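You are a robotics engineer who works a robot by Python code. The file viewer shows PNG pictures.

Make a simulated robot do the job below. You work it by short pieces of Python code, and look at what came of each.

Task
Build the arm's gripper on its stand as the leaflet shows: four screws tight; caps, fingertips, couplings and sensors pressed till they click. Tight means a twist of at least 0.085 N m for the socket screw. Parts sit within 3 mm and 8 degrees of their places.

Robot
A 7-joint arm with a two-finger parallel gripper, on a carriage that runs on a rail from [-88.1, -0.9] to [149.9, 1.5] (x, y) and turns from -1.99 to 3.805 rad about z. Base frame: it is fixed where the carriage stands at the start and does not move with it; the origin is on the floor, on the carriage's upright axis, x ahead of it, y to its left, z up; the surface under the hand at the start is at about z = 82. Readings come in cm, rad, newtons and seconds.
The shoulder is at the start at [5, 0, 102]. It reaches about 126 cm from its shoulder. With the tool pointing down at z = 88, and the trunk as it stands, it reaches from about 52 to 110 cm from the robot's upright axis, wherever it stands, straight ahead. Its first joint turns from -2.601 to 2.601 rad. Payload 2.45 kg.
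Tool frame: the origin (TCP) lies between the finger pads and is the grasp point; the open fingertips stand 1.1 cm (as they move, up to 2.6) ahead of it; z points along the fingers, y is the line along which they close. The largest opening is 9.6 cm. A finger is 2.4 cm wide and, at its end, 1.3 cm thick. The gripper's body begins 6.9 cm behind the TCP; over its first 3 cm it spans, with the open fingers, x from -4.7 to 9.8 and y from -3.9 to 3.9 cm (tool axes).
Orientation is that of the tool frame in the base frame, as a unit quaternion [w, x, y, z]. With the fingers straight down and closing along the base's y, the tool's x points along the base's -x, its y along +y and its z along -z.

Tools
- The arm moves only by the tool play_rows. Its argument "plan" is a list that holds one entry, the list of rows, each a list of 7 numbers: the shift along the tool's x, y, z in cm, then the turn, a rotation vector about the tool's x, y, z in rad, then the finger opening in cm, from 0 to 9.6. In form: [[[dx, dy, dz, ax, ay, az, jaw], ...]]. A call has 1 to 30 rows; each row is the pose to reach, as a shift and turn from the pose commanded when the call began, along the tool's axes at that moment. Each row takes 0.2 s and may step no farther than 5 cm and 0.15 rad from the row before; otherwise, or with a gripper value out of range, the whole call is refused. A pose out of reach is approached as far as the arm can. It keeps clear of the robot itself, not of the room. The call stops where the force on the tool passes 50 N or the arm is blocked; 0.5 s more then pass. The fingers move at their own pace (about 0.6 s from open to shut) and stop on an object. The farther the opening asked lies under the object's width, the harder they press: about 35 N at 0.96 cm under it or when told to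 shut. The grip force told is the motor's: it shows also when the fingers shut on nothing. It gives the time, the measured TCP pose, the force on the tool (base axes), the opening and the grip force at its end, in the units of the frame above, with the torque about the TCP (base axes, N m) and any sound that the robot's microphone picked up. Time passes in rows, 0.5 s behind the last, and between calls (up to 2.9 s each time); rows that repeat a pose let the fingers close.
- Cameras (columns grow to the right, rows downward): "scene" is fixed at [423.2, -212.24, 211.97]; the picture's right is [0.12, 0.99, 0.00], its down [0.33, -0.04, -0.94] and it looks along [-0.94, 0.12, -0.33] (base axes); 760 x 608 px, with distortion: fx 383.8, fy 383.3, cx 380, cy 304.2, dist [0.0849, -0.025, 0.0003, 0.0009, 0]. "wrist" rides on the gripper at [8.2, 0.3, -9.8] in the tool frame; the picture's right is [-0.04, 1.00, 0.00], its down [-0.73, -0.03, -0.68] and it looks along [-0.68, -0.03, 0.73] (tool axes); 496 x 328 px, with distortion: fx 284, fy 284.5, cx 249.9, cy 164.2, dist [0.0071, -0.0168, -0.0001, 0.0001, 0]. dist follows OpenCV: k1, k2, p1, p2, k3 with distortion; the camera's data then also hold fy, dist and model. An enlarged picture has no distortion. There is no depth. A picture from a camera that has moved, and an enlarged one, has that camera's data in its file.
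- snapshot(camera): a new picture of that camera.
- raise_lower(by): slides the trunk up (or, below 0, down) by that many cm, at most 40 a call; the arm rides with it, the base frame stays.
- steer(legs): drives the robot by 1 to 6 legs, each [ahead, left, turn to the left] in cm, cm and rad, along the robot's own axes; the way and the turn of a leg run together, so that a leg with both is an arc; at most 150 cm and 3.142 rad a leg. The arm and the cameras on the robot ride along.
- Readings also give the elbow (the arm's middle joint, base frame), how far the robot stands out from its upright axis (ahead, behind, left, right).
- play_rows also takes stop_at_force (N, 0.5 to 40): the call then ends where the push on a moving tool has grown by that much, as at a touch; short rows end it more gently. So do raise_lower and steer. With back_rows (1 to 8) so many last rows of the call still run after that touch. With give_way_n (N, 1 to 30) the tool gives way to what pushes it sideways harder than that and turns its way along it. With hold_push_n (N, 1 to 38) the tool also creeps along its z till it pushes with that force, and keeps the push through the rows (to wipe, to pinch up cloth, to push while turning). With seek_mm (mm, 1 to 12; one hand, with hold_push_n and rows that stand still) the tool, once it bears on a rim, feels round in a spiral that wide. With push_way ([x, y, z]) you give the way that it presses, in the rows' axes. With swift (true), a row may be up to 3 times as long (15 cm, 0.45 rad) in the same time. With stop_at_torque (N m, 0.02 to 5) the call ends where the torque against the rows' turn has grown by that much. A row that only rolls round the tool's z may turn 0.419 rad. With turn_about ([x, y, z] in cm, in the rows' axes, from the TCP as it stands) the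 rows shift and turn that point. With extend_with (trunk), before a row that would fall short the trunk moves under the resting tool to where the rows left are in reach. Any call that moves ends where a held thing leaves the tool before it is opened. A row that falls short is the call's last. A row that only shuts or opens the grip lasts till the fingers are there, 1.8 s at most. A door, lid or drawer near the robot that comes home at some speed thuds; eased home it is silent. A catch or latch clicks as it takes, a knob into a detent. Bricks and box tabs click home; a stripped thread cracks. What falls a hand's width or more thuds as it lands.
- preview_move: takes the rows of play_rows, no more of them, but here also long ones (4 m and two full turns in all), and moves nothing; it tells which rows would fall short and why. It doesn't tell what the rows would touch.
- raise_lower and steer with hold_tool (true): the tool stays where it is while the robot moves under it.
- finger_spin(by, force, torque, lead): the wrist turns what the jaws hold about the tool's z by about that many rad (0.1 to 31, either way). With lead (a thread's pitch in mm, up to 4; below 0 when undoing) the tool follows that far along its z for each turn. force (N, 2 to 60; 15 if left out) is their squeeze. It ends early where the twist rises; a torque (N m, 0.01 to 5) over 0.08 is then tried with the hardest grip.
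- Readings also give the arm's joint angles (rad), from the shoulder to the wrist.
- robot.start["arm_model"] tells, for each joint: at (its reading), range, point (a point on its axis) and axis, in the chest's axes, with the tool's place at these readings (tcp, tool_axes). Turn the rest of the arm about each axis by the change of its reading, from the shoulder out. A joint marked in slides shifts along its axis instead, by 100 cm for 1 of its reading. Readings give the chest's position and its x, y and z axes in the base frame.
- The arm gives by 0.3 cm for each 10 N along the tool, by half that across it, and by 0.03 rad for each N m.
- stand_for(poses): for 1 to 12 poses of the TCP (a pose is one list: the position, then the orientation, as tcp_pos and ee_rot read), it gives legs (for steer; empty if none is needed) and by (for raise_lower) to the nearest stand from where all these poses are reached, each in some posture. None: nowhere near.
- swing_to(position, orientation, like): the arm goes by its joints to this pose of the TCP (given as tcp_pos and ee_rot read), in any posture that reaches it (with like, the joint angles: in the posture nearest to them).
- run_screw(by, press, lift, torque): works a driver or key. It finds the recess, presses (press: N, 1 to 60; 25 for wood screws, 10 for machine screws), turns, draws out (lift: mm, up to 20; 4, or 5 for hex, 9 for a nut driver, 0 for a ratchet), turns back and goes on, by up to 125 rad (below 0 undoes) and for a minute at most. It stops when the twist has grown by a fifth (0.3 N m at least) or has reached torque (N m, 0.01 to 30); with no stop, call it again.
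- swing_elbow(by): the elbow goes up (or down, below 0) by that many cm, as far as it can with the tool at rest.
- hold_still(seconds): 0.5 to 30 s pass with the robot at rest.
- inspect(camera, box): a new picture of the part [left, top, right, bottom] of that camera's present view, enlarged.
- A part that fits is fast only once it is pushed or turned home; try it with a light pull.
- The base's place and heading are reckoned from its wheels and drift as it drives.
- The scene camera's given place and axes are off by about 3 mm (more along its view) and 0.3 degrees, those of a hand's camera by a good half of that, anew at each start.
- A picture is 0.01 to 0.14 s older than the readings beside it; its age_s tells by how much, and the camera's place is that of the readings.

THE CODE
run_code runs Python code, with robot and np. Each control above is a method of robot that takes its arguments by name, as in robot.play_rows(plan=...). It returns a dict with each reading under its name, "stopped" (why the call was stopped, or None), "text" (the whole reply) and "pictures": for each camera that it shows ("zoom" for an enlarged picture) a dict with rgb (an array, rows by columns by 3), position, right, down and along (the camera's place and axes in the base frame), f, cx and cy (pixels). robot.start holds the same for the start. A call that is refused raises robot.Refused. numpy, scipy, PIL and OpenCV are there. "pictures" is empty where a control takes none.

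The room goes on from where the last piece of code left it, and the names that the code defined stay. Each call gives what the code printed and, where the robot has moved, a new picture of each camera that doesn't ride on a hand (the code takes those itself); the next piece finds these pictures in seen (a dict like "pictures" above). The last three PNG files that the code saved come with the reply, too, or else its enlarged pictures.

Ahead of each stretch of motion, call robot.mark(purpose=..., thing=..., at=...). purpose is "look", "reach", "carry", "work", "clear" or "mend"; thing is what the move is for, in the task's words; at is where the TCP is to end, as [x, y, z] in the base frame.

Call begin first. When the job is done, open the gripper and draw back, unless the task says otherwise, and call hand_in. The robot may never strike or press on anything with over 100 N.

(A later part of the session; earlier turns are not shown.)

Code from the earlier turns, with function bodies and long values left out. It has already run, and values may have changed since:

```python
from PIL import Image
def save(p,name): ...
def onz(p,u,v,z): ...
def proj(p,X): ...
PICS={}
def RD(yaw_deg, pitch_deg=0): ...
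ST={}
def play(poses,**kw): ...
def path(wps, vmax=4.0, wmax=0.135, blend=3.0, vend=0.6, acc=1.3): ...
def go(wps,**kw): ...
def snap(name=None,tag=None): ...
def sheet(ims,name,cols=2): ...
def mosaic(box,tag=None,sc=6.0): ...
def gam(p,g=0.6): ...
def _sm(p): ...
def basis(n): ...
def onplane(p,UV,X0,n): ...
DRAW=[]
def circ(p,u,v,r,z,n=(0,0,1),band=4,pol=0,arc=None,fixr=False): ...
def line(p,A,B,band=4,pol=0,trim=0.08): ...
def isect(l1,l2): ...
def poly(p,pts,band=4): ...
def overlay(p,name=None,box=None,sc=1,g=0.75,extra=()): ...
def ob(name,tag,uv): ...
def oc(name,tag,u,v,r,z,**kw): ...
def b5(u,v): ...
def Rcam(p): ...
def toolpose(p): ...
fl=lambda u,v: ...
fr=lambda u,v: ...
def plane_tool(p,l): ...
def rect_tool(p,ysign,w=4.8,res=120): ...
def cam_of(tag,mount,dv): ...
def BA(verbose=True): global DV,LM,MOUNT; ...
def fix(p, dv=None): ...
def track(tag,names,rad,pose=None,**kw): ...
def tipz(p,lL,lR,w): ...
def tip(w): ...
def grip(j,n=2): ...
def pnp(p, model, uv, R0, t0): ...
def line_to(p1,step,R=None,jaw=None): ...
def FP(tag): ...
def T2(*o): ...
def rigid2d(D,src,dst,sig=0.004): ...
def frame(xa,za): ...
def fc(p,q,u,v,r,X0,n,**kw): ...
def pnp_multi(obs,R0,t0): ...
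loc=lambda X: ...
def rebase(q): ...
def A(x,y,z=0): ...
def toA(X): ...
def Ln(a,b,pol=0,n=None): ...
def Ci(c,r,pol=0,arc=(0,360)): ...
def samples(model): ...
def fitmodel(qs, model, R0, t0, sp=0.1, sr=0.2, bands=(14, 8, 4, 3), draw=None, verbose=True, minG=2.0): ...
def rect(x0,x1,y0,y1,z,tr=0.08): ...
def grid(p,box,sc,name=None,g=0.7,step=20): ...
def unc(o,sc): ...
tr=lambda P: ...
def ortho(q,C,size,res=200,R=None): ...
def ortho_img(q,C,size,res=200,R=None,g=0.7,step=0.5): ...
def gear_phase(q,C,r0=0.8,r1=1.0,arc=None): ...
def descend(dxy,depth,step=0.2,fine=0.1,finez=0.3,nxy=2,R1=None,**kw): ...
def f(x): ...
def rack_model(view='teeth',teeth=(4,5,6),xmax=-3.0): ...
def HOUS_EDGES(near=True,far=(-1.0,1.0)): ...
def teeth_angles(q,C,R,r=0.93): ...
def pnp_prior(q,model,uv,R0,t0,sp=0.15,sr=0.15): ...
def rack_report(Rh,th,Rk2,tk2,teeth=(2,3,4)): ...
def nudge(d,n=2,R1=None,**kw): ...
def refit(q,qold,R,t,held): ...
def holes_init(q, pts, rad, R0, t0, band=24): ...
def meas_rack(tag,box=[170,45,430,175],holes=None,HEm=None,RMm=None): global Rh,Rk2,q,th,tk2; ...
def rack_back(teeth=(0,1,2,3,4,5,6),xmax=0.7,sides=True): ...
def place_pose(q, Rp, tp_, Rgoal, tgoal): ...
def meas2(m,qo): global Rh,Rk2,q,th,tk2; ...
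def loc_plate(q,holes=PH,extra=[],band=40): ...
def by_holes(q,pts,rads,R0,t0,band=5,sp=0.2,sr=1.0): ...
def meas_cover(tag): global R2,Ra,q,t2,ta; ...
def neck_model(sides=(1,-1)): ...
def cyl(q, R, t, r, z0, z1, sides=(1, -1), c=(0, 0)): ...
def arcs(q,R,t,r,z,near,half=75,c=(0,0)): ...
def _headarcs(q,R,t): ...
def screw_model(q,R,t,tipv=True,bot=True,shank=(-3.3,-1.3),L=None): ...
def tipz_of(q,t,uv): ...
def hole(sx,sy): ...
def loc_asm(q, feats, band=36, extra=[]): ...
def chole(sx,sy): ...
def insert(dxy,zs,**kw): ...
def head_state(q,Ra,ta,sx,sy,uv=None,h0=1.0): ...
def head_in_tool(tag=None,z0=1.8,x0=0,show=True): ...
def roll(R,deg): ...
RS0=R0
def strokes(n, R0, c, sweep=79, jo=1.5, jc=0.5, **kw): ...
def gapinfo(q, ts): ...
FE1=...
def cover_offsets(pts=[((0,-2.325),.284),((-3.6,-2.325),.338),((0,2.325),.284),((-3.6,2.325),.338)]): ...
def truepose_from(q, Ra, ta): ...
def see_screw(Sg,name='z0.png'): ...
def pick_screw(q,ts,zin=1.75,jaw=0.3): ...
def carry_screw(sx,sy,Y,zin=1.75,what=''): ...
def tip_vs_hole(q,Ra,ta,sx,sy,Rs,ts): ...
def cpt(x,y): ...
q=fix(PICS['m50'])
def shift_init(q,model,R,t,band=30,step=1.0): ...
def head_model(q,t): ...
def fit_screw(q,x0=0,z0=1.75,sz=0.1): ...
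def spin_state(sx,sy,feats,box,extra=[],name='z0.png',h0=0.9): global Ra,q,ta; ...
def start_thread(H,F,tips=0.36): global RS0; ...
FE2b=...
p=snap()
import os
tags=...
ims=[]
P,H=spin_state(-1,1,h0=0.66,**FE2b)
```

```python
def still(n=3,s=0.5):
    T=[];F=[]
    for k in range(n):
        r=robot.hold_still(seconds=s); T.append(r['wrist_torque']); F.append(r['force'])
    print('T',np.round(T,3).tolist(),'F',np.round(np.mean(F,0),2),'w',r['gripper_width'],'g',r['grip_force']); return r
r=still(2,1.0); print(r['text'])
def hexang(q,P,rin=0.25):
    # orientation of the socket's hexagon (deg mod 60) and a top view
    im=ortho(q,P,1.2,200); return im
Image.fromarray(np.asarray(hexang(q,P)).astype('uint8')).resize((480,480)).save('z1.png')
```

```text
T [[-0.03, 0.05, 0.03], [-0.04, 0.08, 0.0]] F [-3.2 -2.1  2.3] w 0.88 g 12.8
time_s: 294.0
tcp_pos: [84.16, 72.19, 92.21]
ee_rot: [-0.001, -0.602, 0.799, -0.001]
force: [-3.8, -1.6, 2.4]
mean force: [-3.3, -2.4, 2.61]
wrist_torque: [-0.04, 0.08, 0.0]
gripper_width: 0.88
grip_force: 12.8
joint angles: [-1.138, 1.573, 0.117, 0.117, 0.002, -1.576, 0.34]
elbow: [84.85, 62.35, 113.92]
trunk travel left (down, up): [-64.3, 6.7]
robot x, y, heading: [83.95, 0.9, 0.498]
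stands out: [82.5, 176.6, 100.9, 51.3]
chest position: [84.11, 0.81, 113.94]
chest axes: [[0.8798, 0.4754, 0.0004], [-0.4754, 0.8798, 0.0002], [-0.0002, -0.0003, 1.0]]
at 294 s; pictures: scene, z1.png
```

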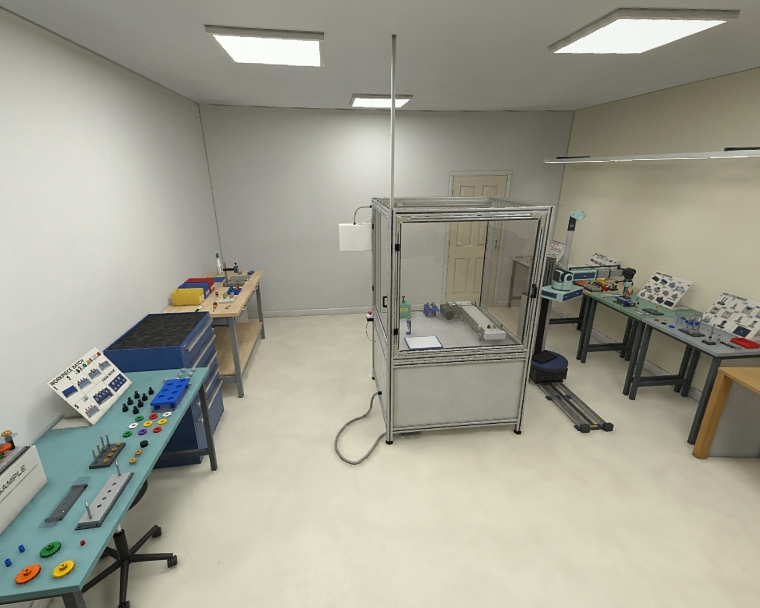

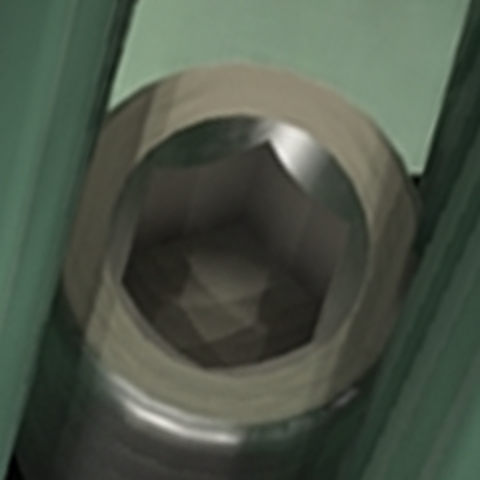

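```python
def stroke_t(R0,c,sweep=79,jo=1.5,jc=0.35,tq=0.1,n=6,back=None):
    # from wherever the hand stands in the stroke: open, turn back, shut; then turn till the twist rises
    a=np.degrees((R0.inv()*ST['cR']).as_rotvec()[2]) if back is None else back
    nb=max(1,int(np.ceil(abs(a)/22)))
    poses=[(c,roll(R0,a),jo)]+[(c,roll(R0,a*(1-k/nb)),jo) for k in range(1,nb+1)]+[(c,R0,jc)]
    play(poses)
    return play([(c,roll(R0,sweep*k/n),jc) for k in range(1,n+1)],stop_at_torque=tq)
C2=ST['cp'].copy()
for k in range(2):
    r=stroke_t(RS0,C2)
    if r['stopped'] or abs(r['wrist_torque'][2])>0.09: break
P,H=spin_state(-1,1,h0=0.63,**FE2b)
Image.fromarray(np.asarray(hexang(q,P)).astype('uint8')).resize((480,480)).save('z1.png')
```

```text
t=296.5 p=[84.32, 72.18, 92.29] yaw=153.51 z=(-0.004,0.001) F=[-1.0, -1.5, 0.0] T=[-0.05, 0.01, 0.03] w=0.96 g=22.1 q=[-1.136, 1.571, 0.115, 0.115, 0.003, -1.573, -1.049] stopped=None
   >> joints allow a turn about the tool's z of: [4.014, -1.92]
t=298.1 p=[84.02, 72.01, 92.27] yaw=103.65 z=(-0.003,-0.000) F=[-0.6, 0.8, 1.2] T=[0.0, 0.01, -0.03] w=0.88 g=19.6 q=[-1.138, 1.573, 0.115, 0.115, 0.002, -1.573, -0.178] stopped=stopped in row 6: the torque grew by the amount asked; the commanded pose is now the measured one
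   >> joints allow a turn about the tool's z of: [3.142, -2.793] | stopped in row 6: the torque grew by the amount asked; the commanded pose is now the measured one
shifts [(-9.0, 5.0, 2.9), (-10.0, 7.0, 2.6), (-36.0, -36.0, 0.0), (-8.0, 14.0, 3.1)]
fit t [87.809 69.835 87.002] d [-0.01   0.026 -0.043] rot [-0.011 -0.105  0.012] sd [0.005 0.004 0.008] [0.09  0.058 0.035] med 0.26 inl 0.88
asm shift [0.096 0.059 0.145]
head top over cover 0.603 side miss [0.012 0.002] r 0.323 thread axis in tool [0.02  0.011 2.233] tips over cover 0.27
at 298 s; pictures: scene, z0.png, z1.png
```

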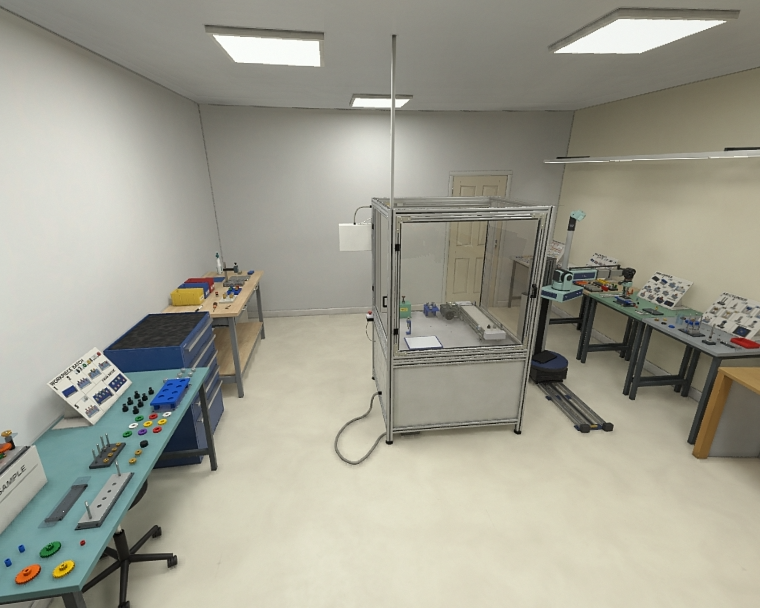

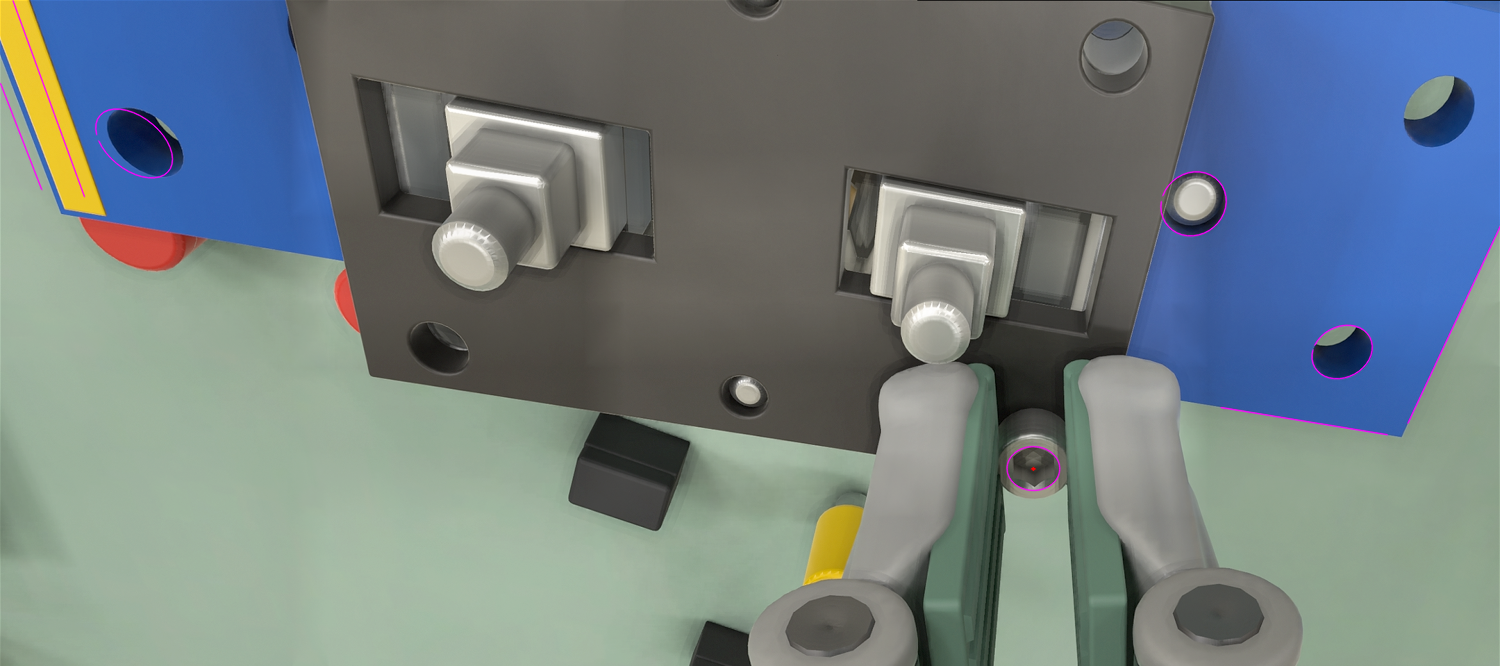

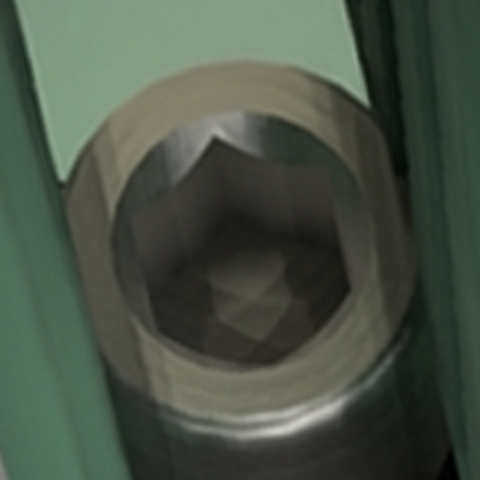

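```python
def twist(deg,jc,n=2,hold=1):
    c=ST['cp'].copy(); R0=ST['cR']
    r=play([(c,roll(R0,deg*k/n),jc) for k in range(1,n+1)])
    T=[r['wrist_torque'][2]]+[robot.hold_still(seconds=0.5)['wrist_torque'][2] for _ in range(hold)]
    print('   twist',T); return float(np.mean(T))
for k in range(3):
    t=twist(9,0.35)
    if t>0.12: break
m=mosaic([215,85,275,135]); qq=fix(m); P2=onz(qq,*proj(q,P)[0]*1-[ (215-0)*6,(85-10)*6],P[2]) if False else None
def hexview(name='z1.png'):
    m=mosaic([222,100,274,144]); qq=fix(m); t0=qq['tp']+qq['tR'].apply([0.02,0,2.23]); im=np.asarray(ortho(qq,t0,1.3,380)).astype('uint8'); im=(255*(im/255.)**0.6).astype('uint8'); Image.fromarray(im).save(name)
hexview()
```

```text
t=298.9 p=[84.01, 71.98, 92.28] yaw=95.43 z=(0.001,0.001) F=[0.3, 0.1, 2.4] T=[0.03, 0.02, 0.14] w=0.92 g=19.8 q=[-1.138, 1.573, 0.115, 0.115, 0.0, -1.571, -0.033] stopped=None
   >> joints allow a turn about the tool's z of: [2.967, -2.967]
   twist [0.14, 0.08]
t=300.4 p=[84.02, 72.1, 92.39] yaw=86.35 z=(-0.001,0.001) F=[-2.2, 0.1, 0.1] T=[0.01, 0.06, 0.1] w=0.98 g=20.9 q=[-1.138, 1.573, 0.115, 0.115, 0.002, -1.571, 0.127] stopped=None
   >> joints allow a turn about the tool's z of: [2.793, -3.142]
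   twist [0.1, 0.06]
t=301.7 p=[84.0, 72.07, 92.38] yaw=77.25 z=(-0.005,0.003) F=[-1.7, 0.5, 2.1] T=[-0.01, 0.03, 0.09] w=1.0 g=22.7 q=[-1.138, 1.573, 0.115, 0.115, 0.005, -1.571, 0.284] stopped=None
   >> joints allow a turn about the tool's z of: [2.618, -3.142]
   twist [0.09, 0.08]
at 302 s; pictures: scene, z1.png
```

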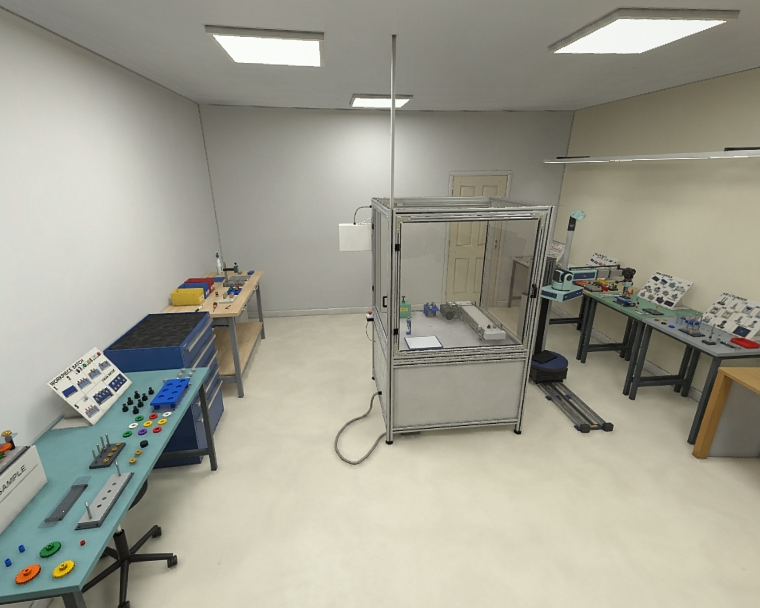

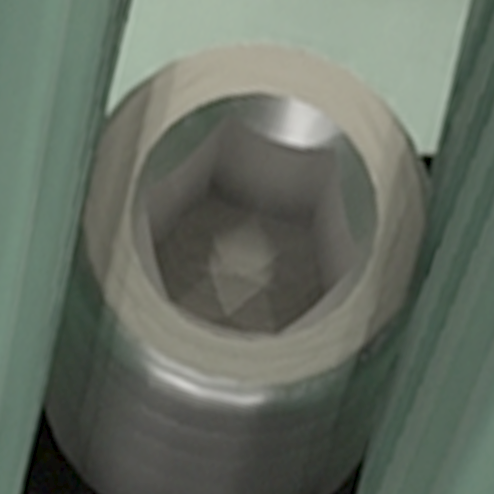

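```python
def hard(R0,c,a0=40,a1=79,jo=1.5):
    a=np.degrees((R0.inv()*ST['cR']).as_rotvec()[2]); nb=max(1,int(np.ceil(abs(a-a0)/22)))
    play([(c,roll(R0,a),jo)]+[(c,roll(R0,a+(a0-a)*k/nb),jo) for k in range(1,nb+1)]+[(c,roll(R0,a0),0.0)])
    for k in range(2):
        t=twist((a1-a0)/2,0.0,n=3,hold=1)
        if t>0.16: break
hard(RS0,C2+[0,0,-0.03])
hexview()
```

```text
t=303.7 p=[84.06, 72.33, 92.34] yaw=113.67 z=(0.006,-0.006) F=[-2.3, -1.6, 0.5] T=[-0.02, 0.0, -0.04] w=0.92 g=34.9 q=[-1.14, 1.573, 0.117, 0.117, -0.003, -1.578, -0.349] stopped=None
   >> joints allow a turn about the tool's z of: [3.316, -2.618]
t=304.9 p=[84.1, 72.3, 92.37] yaw=94.62 z=(0.007,-0.004) F=[-2.1, 0.1, -0.5] T=[-0.03, 0.04, 0.21] w=0.87 g=35.2 q=[-1.14, 1.573, 0.117, 0.117, -0.005, -1.578, -0.016] stopped=None
   >> joints allow a turn about the tool's z of: [2.967, -2.967]
   twist [0.21, 0.08]
t=306.6 p=[84.17, 72.23, 92.25] yaw=74.79 z=(0.001,-0.002) F=[-2.3, -0.3, 0.6] T=[-0.01, 0.02, 0.17] w=0.95 g=35.6 q=[-1.138, 1.574, 0.115, 0.115, -0.002, -1.574, 0.328] stopped=None
   >> joints allow a turn about the tool's z of: [2.618, -3.316]
   twist [0.17, 0.12]
at 307 s; pictures: scene, z1.png
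```

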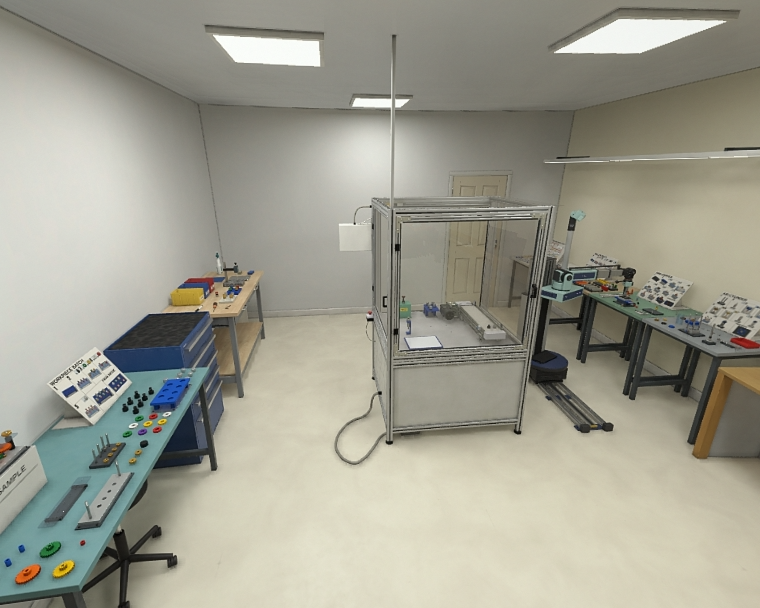

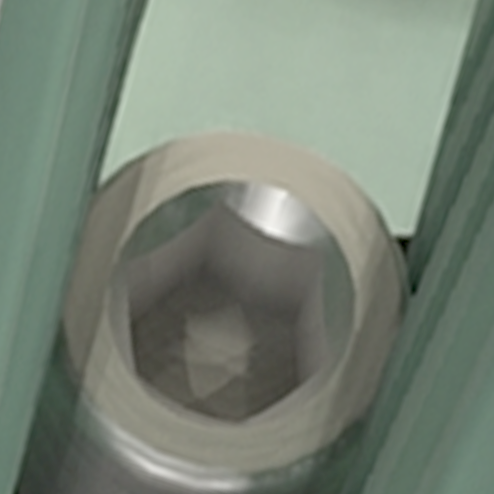

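```python
WHAT='first socket screw'
H1=hole(1,-1); T=H1+[0,0,2.57+1.15]; p0=ST['cp'].copy(); R0=ST['cR']
robot.mark(purpose='reach',thing=WHAT,at=list(H1+[0,0,2.9]))
ps=[(p0,R0,1.6)]; ST['jaw']=1.6
ps+=path([(p0+[0,0,3.6],R0,1.6),(T+[0,0,2.6],RD(153),1.6),(T,RD(153),1.6)],blend=0.9,vmax=2.5,wmax=0.14)
print(len(ps)); r=play(ps)
m=mosaic([130,0,400,175]); q=fix(m); DRAW.clear(); overlay(q,'z0.png',sc=0.9)
```

```text
15
t=310.9 p=[91.4, 67.64, 93.15] yaw=153.51 z=(0.001,-0.002) F=[0.2, 0.6, -0.5] T=[0.0, 0.01, 0.0] w=1.55 g=0.1 q=[-1.03, 1.587, 0.093, 0.093, -0.003, -1.587, -1.152] stopped=None
   >> joints allow a turn about the tool's z of: [4.014, -1.745]
at 311 s; pictures: scene, z0.png
```

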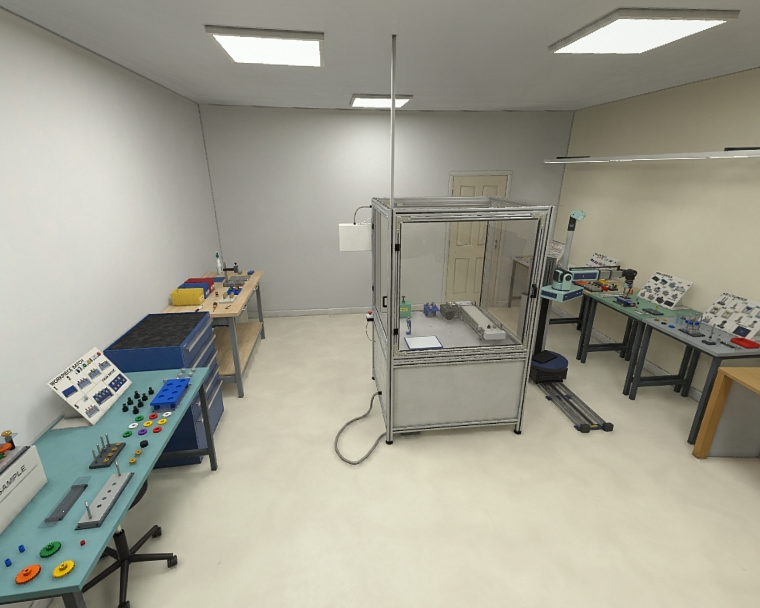

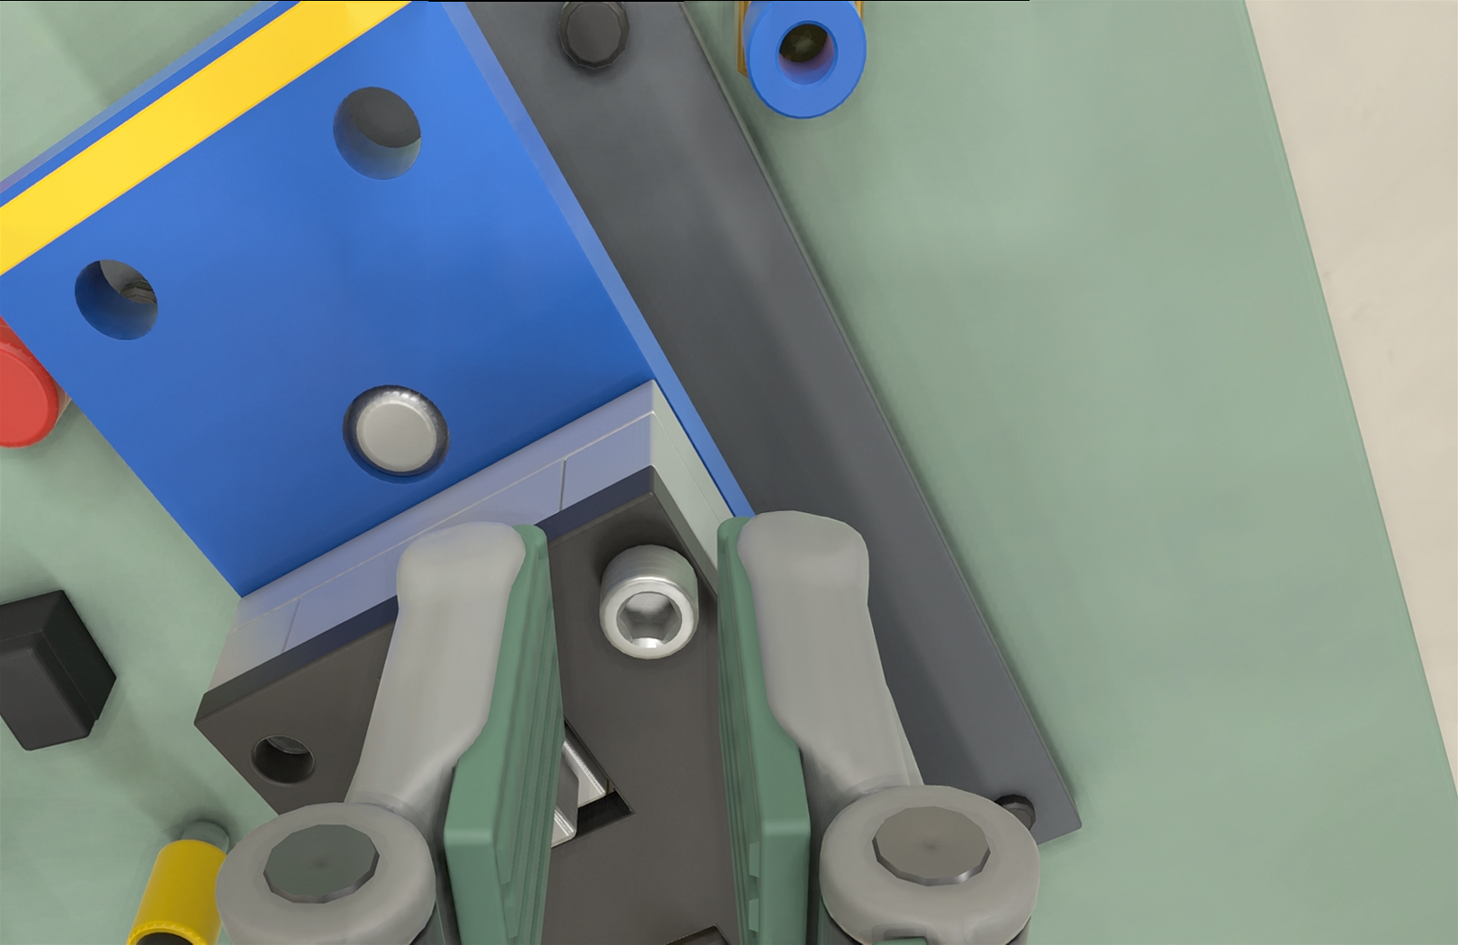

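```python
FE1a=dict(feats=[((7.985,-1.697,0),.424),((7.985,1.697,0),.424),(chole(1,1),.338)],box=[130,0,330,170],extra=[Ln([8.83,-2.6,0],[8.83,1.5,0]),Ln([5.0,-2.893,0],[8.7,-2.893,0]),Ln([5.0,2.893,0],[8.0,2.893,0])])
P,H=spin_state(1,-1,h0=0.72,**FE1a)
print(H-q['tp'])
```

```text
shifts [(-13.0, -10.0, 2.3), (-16.0, -8.0, 2.8), (-14.0, -2.0, 2.4)]
fit t [87.849 69.83  86.964] d [-0.015  0.023 -0.019] rot [ 0.023 -0.002 -0.124] sd [0.004 0.008 0.013] [0.079 0.089 0.053] med 0.37 inl 0.77
asm shift [0.136 0.054 0.107]
head top over cover 0.667 side miss [0.002 0.003] r 0.327 thread axis in tool [-0.042  0.114  3.032] tips over cover 1.13
[-0.074 -0.082 -3.7  ]
at 311 s; pictures: z0.png
```

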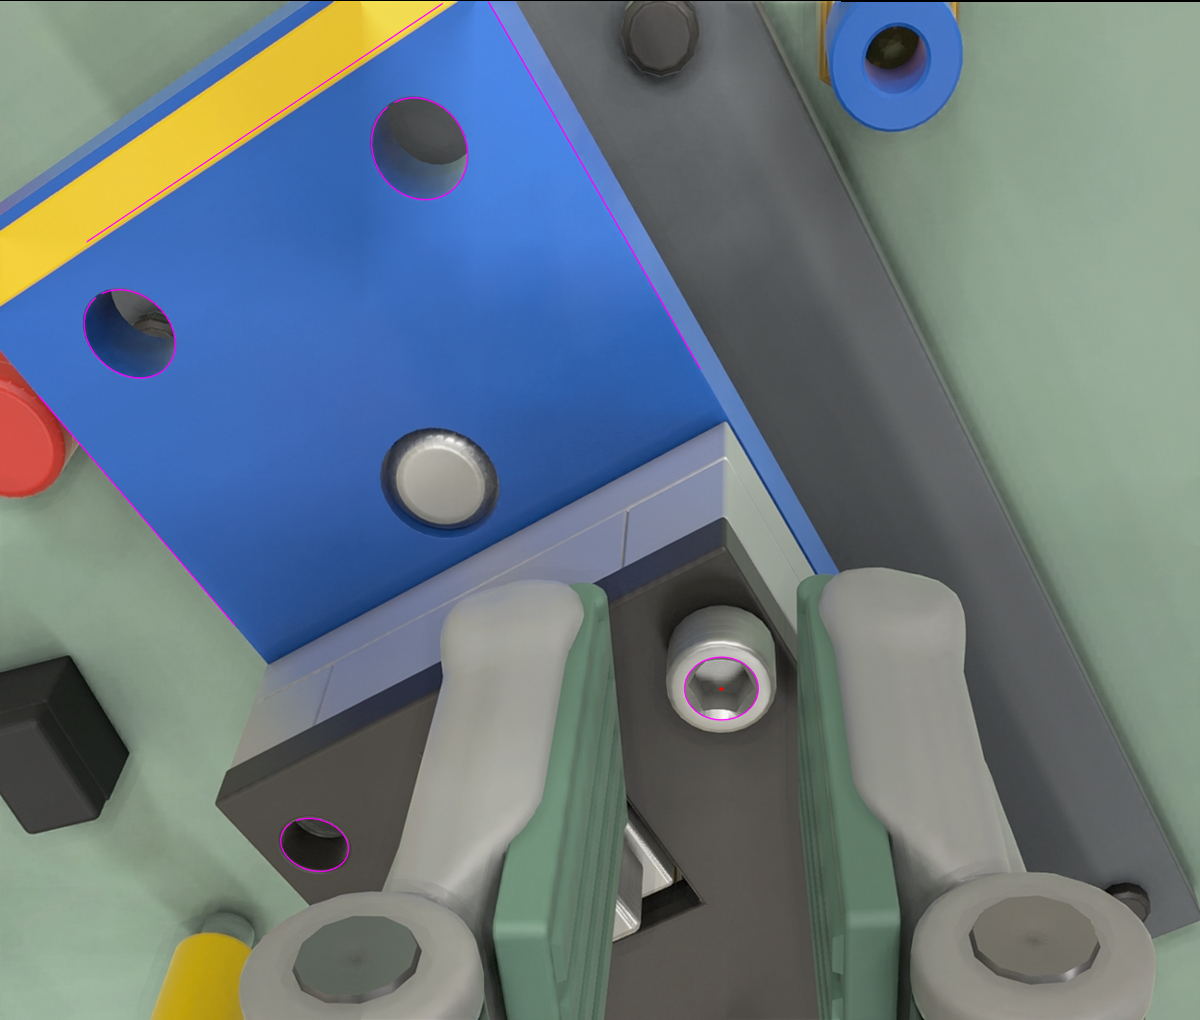

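```python
robot.mark(purpose='work',thing=WHAT,at=list(H+[0,0,2.85]))
RS0=ST['cR']; c0=ST['cp'].copy(); C=c0+(H+[0,0,2.57+0.29]-q['tp'])+[0,-0.04,0]
fr=(0.22,0.5,0.78,1.0)
r=play([(c0+(C-c0)*[1,1,0.4],RS0,1.6),(c0+(C-c0)*[1,1,0.8],RS0,1.6),(C,RS0,1.5),(C,RS0,1.5),(C,RS0,0.0)]+[(C,roll(RS0,79*f),0.0) for f in fr])
def tighten(R0,c,nmax=4,r=None,sweep=79):
    for k in range(nmax):
        if r is not None and (r['wrist_torque'][2]>0.11 or r['stopped']): break
        r=strokes(1,R0,c,jc=0.0,sweep=sweep)
    return r
r=tighten(RS0,C,1,r)
P,H=spin_state(1,-1,h0=0.66,**FE1); hexview()
```

```text
t=313.8 p=[91.31, 67.64, 92.3] yaw=73.99 z=(-0.001,-0.006) F=[-3.7, -1.7, -0.3] T=[-0.01, 0.0, 0.02] w=1.03 g=34.8 q=[-1.03, 1.573, 0.093, 0.093, 0.0, -1.578, 0.232] stopped=None
   >> joints allow a turn about the tool's z of: [2.793, -3.142]
t=317.2 p=[91.43, 67.62, 92.3] yaw=74.56 z=(-0.000,-0.003) F=[-0.4, 0.8, 0.5] T=[-0.01, 0.02, 0.1] w=0.88 g=34.6 q=[-1.03, 1.573, 0.093, 0.093, 0.002, -1.576, 0.223] stopped=None
   >> joints allow a turn about the tool's z of: [2.793, -3.142]
shifts [(-10.0, 2.0, 3.8), (-13.0, 4.0, 3.4)]
fit t [87.778 69.818 86.804] d [-0.001  0.003 -0.003] rot [0.043 0.021 0.055] sd [0.006 0.003 0.003] [0.072 0.072 0.038] med 0.23 inl 0.99
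asm shift [ 0.065  0.042 -0.053]
head top over cover 0.682 side miss [ 0.007 -0.002] r 0.314 thread axis in tool [0.037 0.005 2.22 ] tips over cover 0.33
at 317 s; pictures: scene, z0.png, z1.png
```

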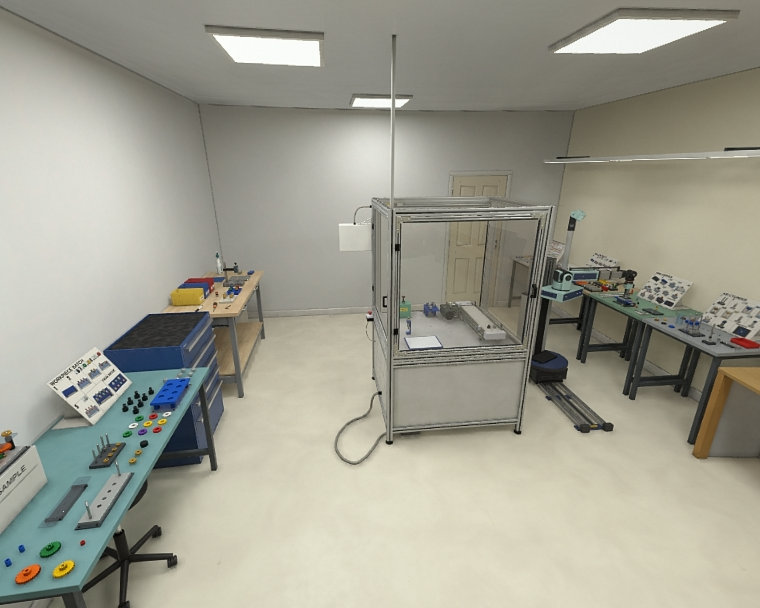

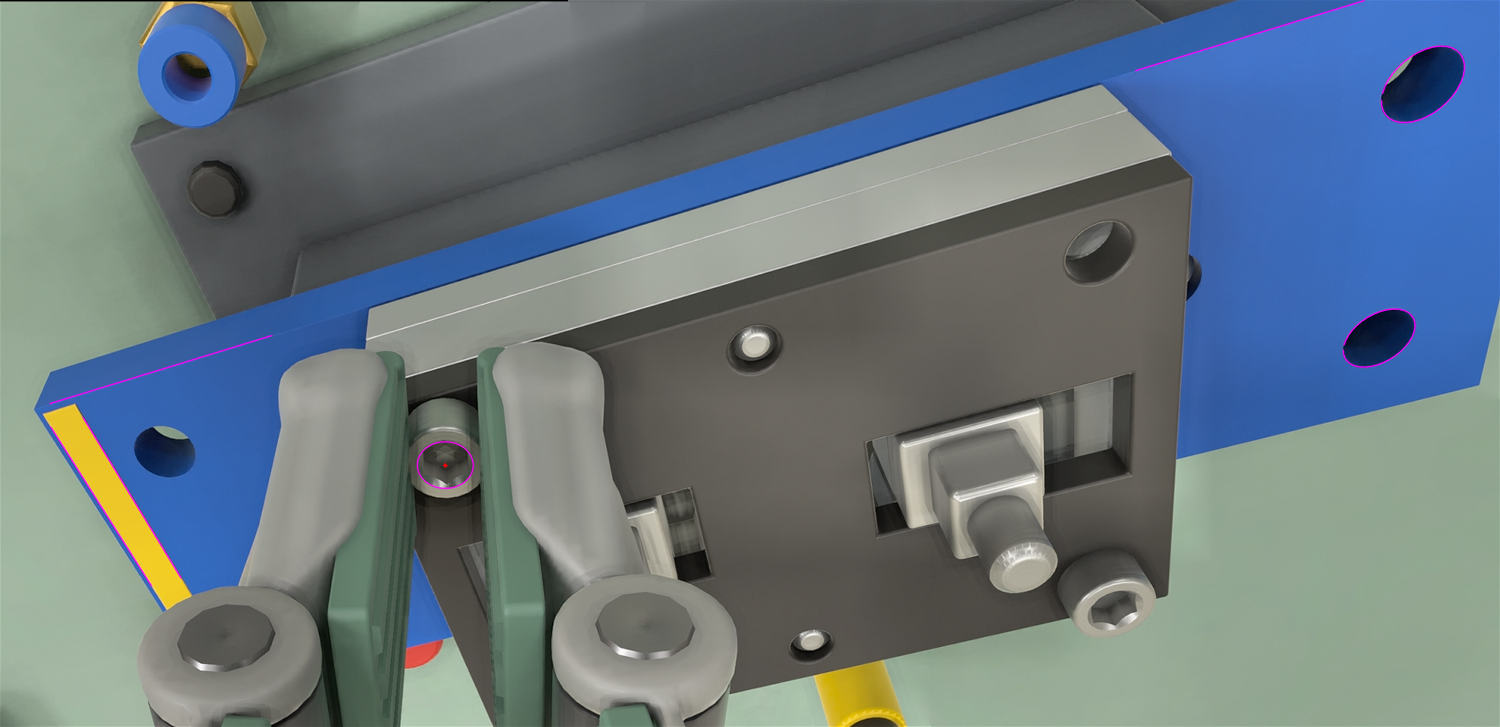

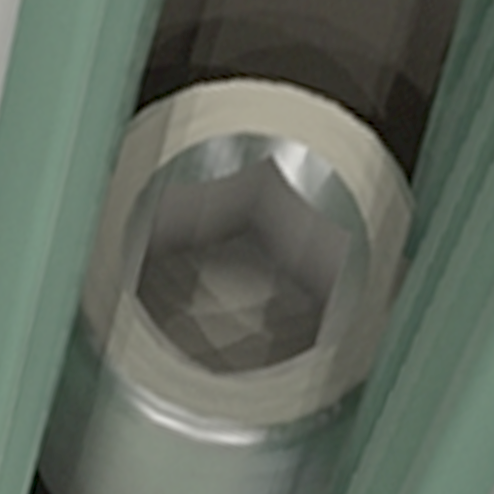

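```python
r=strokes(1,RS0,C,jc=0.0); hexview(); still(1)
```

```text
t=320.9 p=[91.25, 67.47, 92.25] yaw=74.31 z=(-0.006,-0.002) F=[-1.7, 0.7, 0.1] T=[0.03, 0.01, 0.05] w=1.02 g=35.0 q=[-1.03, 1.574, 0.093, 0.093, 0.003, -1.576, 0.225] stopped=None
   >> joints allow a turn about the tool's z of: [2.793, -3.142]
T [[0.01, -0.01, 0.02]] F [-1.1  0.6  0.6] w 1.02 g 34.7
at 321 s; pictures: scene, z1.png
```

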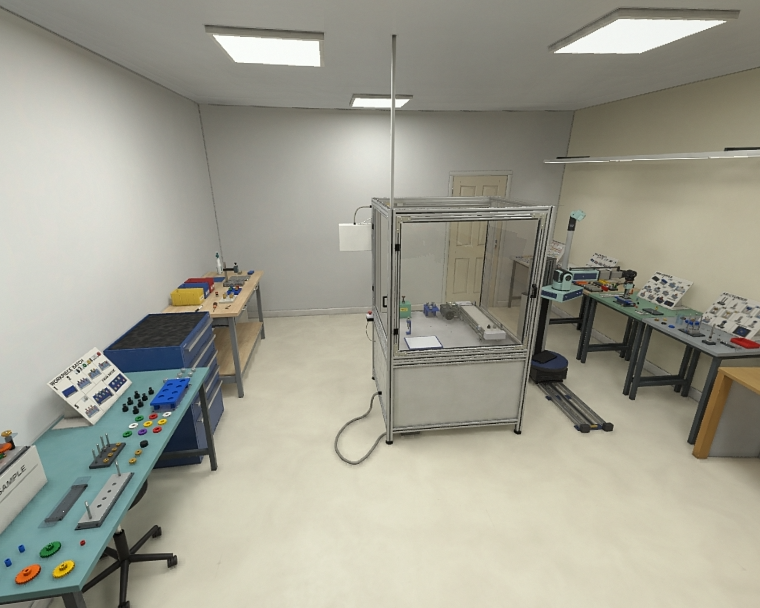

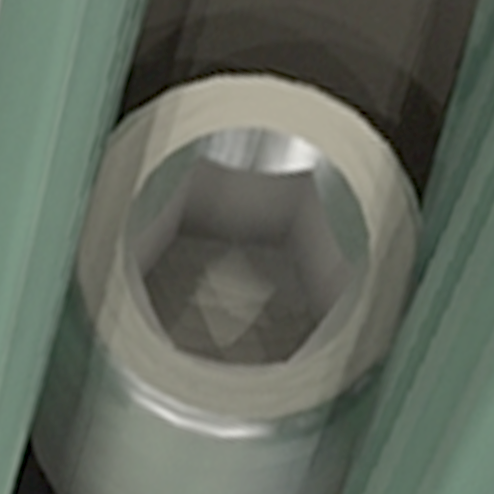

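```python
def tighten(R0,c,nmax=3,sweep=79,thr=0.125):
    for k in range(nmax):
        r=strokes(1,R0,c,jc=0.0,sweep=sweep)
        if r['wrist_torque'][2]>thr or r['stopped']: break
    return r
r=tighten(RS0,C,1); hexview('z1.png')
if r['wrist_torque'][2]<0.08:
    r=tighten(RS0,C,1); hexview('z2.png')
```

```text
t=325.0 p=[91.25, 67.5, 92.25] yaw=74.31 z=(0.001,-0.002) F=[-3.2, 0.4, -0.2] T=[0.03, 0.1, 0.03] w=1.02 g=34.6 q=[-1.031, 1.574, 0.093, 0.093, -0.002, -1.576, 0.229] stopped=None
   >> joints allow a turn about the tool's z of: [2.793, -3.142]
t=328.7 p=[91.25, 67.52, 92.26] yaw=74.31 z=(0.001,-0.004) F=[-1.4, -0.9, 2.3] T=[0.01, 0.0, 0.07] w=1.02 g=34.8 q=[-1.031, 1.573, 0.093, 0.093, 0.0, -1.576, 0.229] stopped=None
   >> joints allow a turn about the tool's z of: [2.793, -3.142]
at 329 s; pictures: scene, z1.png, z2.png
```

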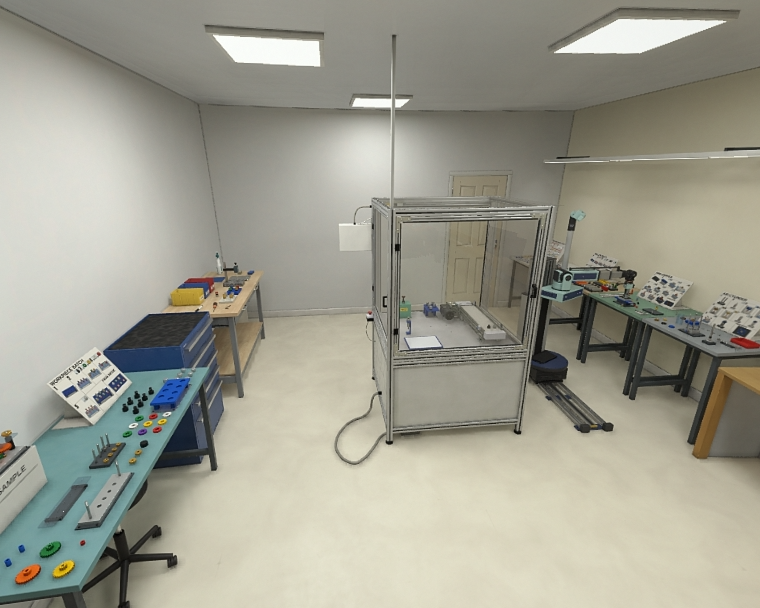

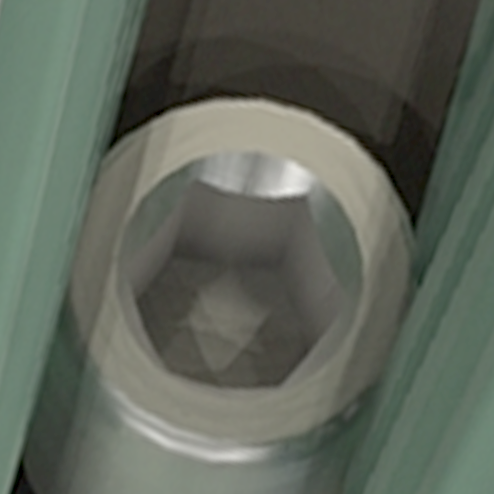

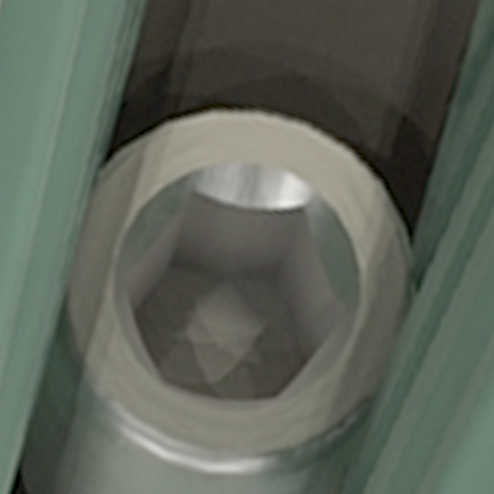

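```python
t=twist(4.5,0.0,n=2,hold=0)
m=mosaic([370,110,450,170]); save(gam(m,0.7),'z0.png')
```

```text
t=329.5 p=[91.26, 67.52, 92.26] yaw=70.05 z=(-0.002,-0.001) F=[-3.3, -0.7, 0.3] T=[0.0, 0.05, 0.03] w=0.95 g=34.8 q=[-1.03, 1.574, 0.093, 0.093, 0.002, -1.576, 0.304] stopped=None
   >> joints allow a turn about the tool's z of: [2.618, -3.316]
   twist [0.03]
at 329 s; pictures: scene, z0.png
```

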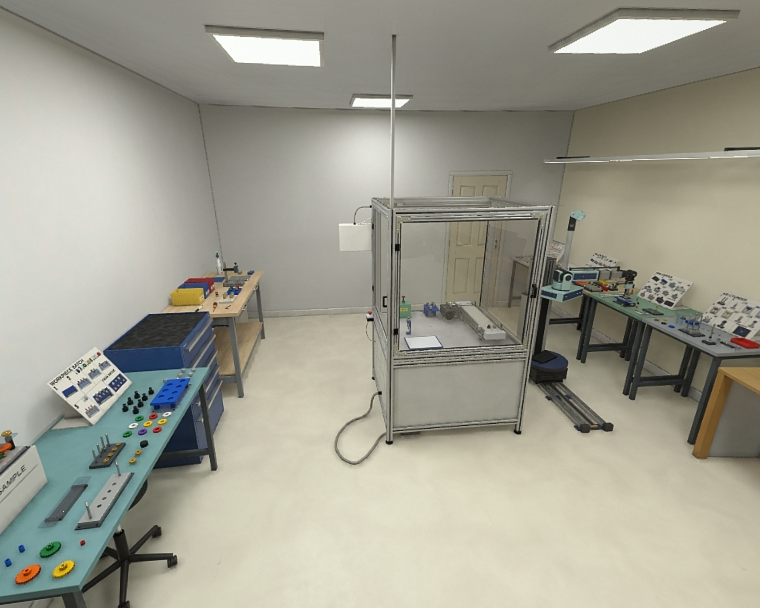

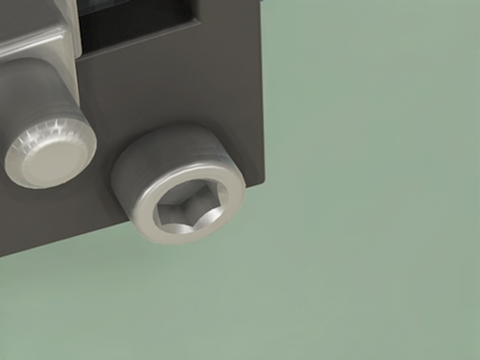

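```python
a=83.5; a0=45
play([(C,roll(RS0,a),1.5),(C,roll(RS0,64),1.5),(C+[0,0,-0.06],roll(RS0,a0),1.5),(C+[0,0,-0.06],roll(RS0,a0),1.5),(C+[0,0,-0.06],roll(RS0,a0),0.0)])
hexview('z1.png')
t=twist(22,0.0,n=3,hold=1); hexview('z2.png')
```

```text
t=331.6 p=[91.27, 67.6, 92.24] yaw=108.55 z=(-0.001,-0.004) F=[-2.2, -0.1, 0.1] T=[0.02, 0.0, 0.04] w=0.9 g=34.5 q=[-1.03, 1.573, 0.093, 0.093, 0.002, -1.576, -0.37] stopped=None
   >> mean force: [-0.33, 0.09, 0.27] | joints allow a turn about the tool's z of: [3.316, -2.618]
t=332.8 p=[91.26, 67.55, 92.28] yaw=86.60 z=(0.004,-0.004) F=[-1.9, -1.0, 2.3] T=[-0.01, 0.04, 0.13] w=0.99 g=35.0 q=[-1.031, 1.573, 0.093, 0.093, -0.003, -1.578, 0.016] stopped=None
   >> joints allow a turn about the tool's z of: [2.967, -2.967]
   twist [0.13, 0.13]
at 333 s; pictures: scene, z1.png, z2.png
```

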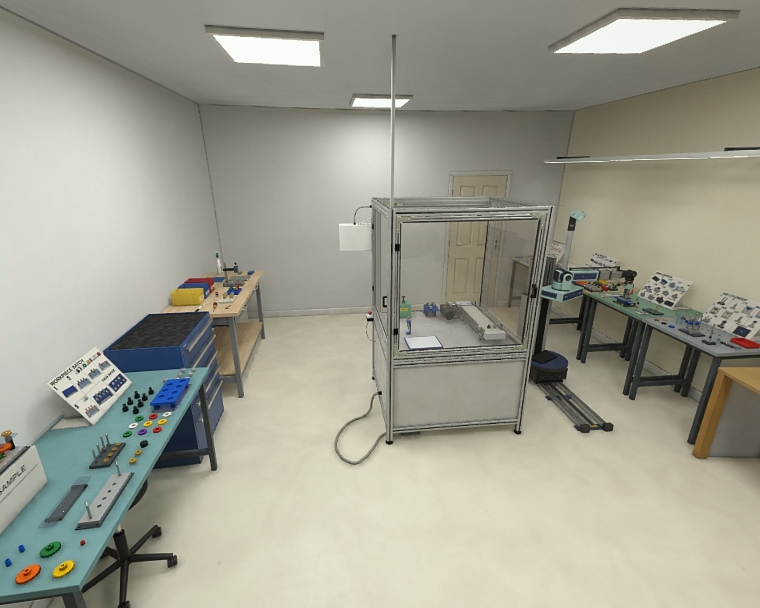

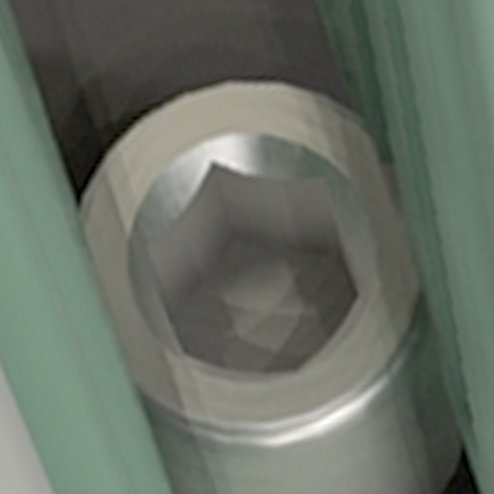

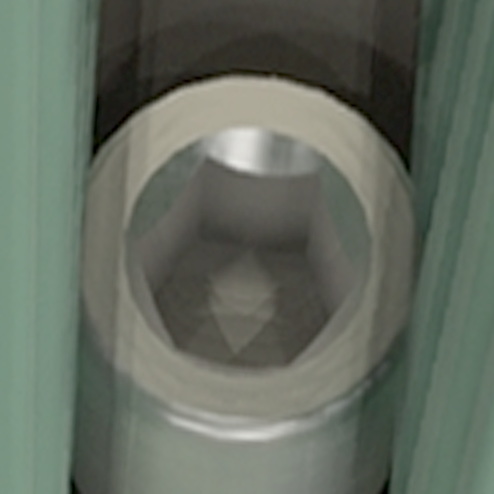

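```python
WHAT='third socket screw'; Sg=np.array([117.16,74.15,85.55]); p0=ST['cp'].copy(); R0=ST['cR']
robot.mark(purpose='reach',thing=WHAT,at=list(Sg+[0,0,1.75]))
ps=[(p0,R0,1.6)]; ST['jaw']=1.6
ps+=path([(p0+[0,0,4.2],R0,1.6),(Sg+[-2,-0.5,8.0],RD(100),2.2),(Sg+[0,0,5.6],RD(100),2.2),(Sg+[0,0,4.6],RD(100),2.2)],blend=1.2)
print(len(ps)); r=play(ps)
q,ts=see_screw(Sg); p=snap(); Image.fromarray(p['rgb']).resize((992,656),Image.LANCZOS).save('z1.png')
```

```text
12
t=336.6 p=[117.21, 74.44, 90.26] yaw=100.30 z=(0.005,-0.007) F=[-0.1, 0.2, -0.1] T=[0.01, 0.05, -0.05] w=2.11 g=0.1 q=[-0.693, 1.545, 0.155, 0.155, -0.005, -1.548, -0.56] stopped=None
   >> joints allow a turn about the tool's z of: [3.491, -2.443]
shifts [(-5.0, 5.0, 2.2)]
fit t [117.201  74.148  85.641] d [-0.004 -0.066  0.091] rot [-0.059  0.05   0.   ] sd [0.004 0.024 0.043] [0.087 0.071 0.01 ] med 0.50 inl 0.73
screw [117.201  74.148  85.641] in tool [0.191 0.007 4.688]
at 337 s; pictures: scene, z0.png, z1.png
```

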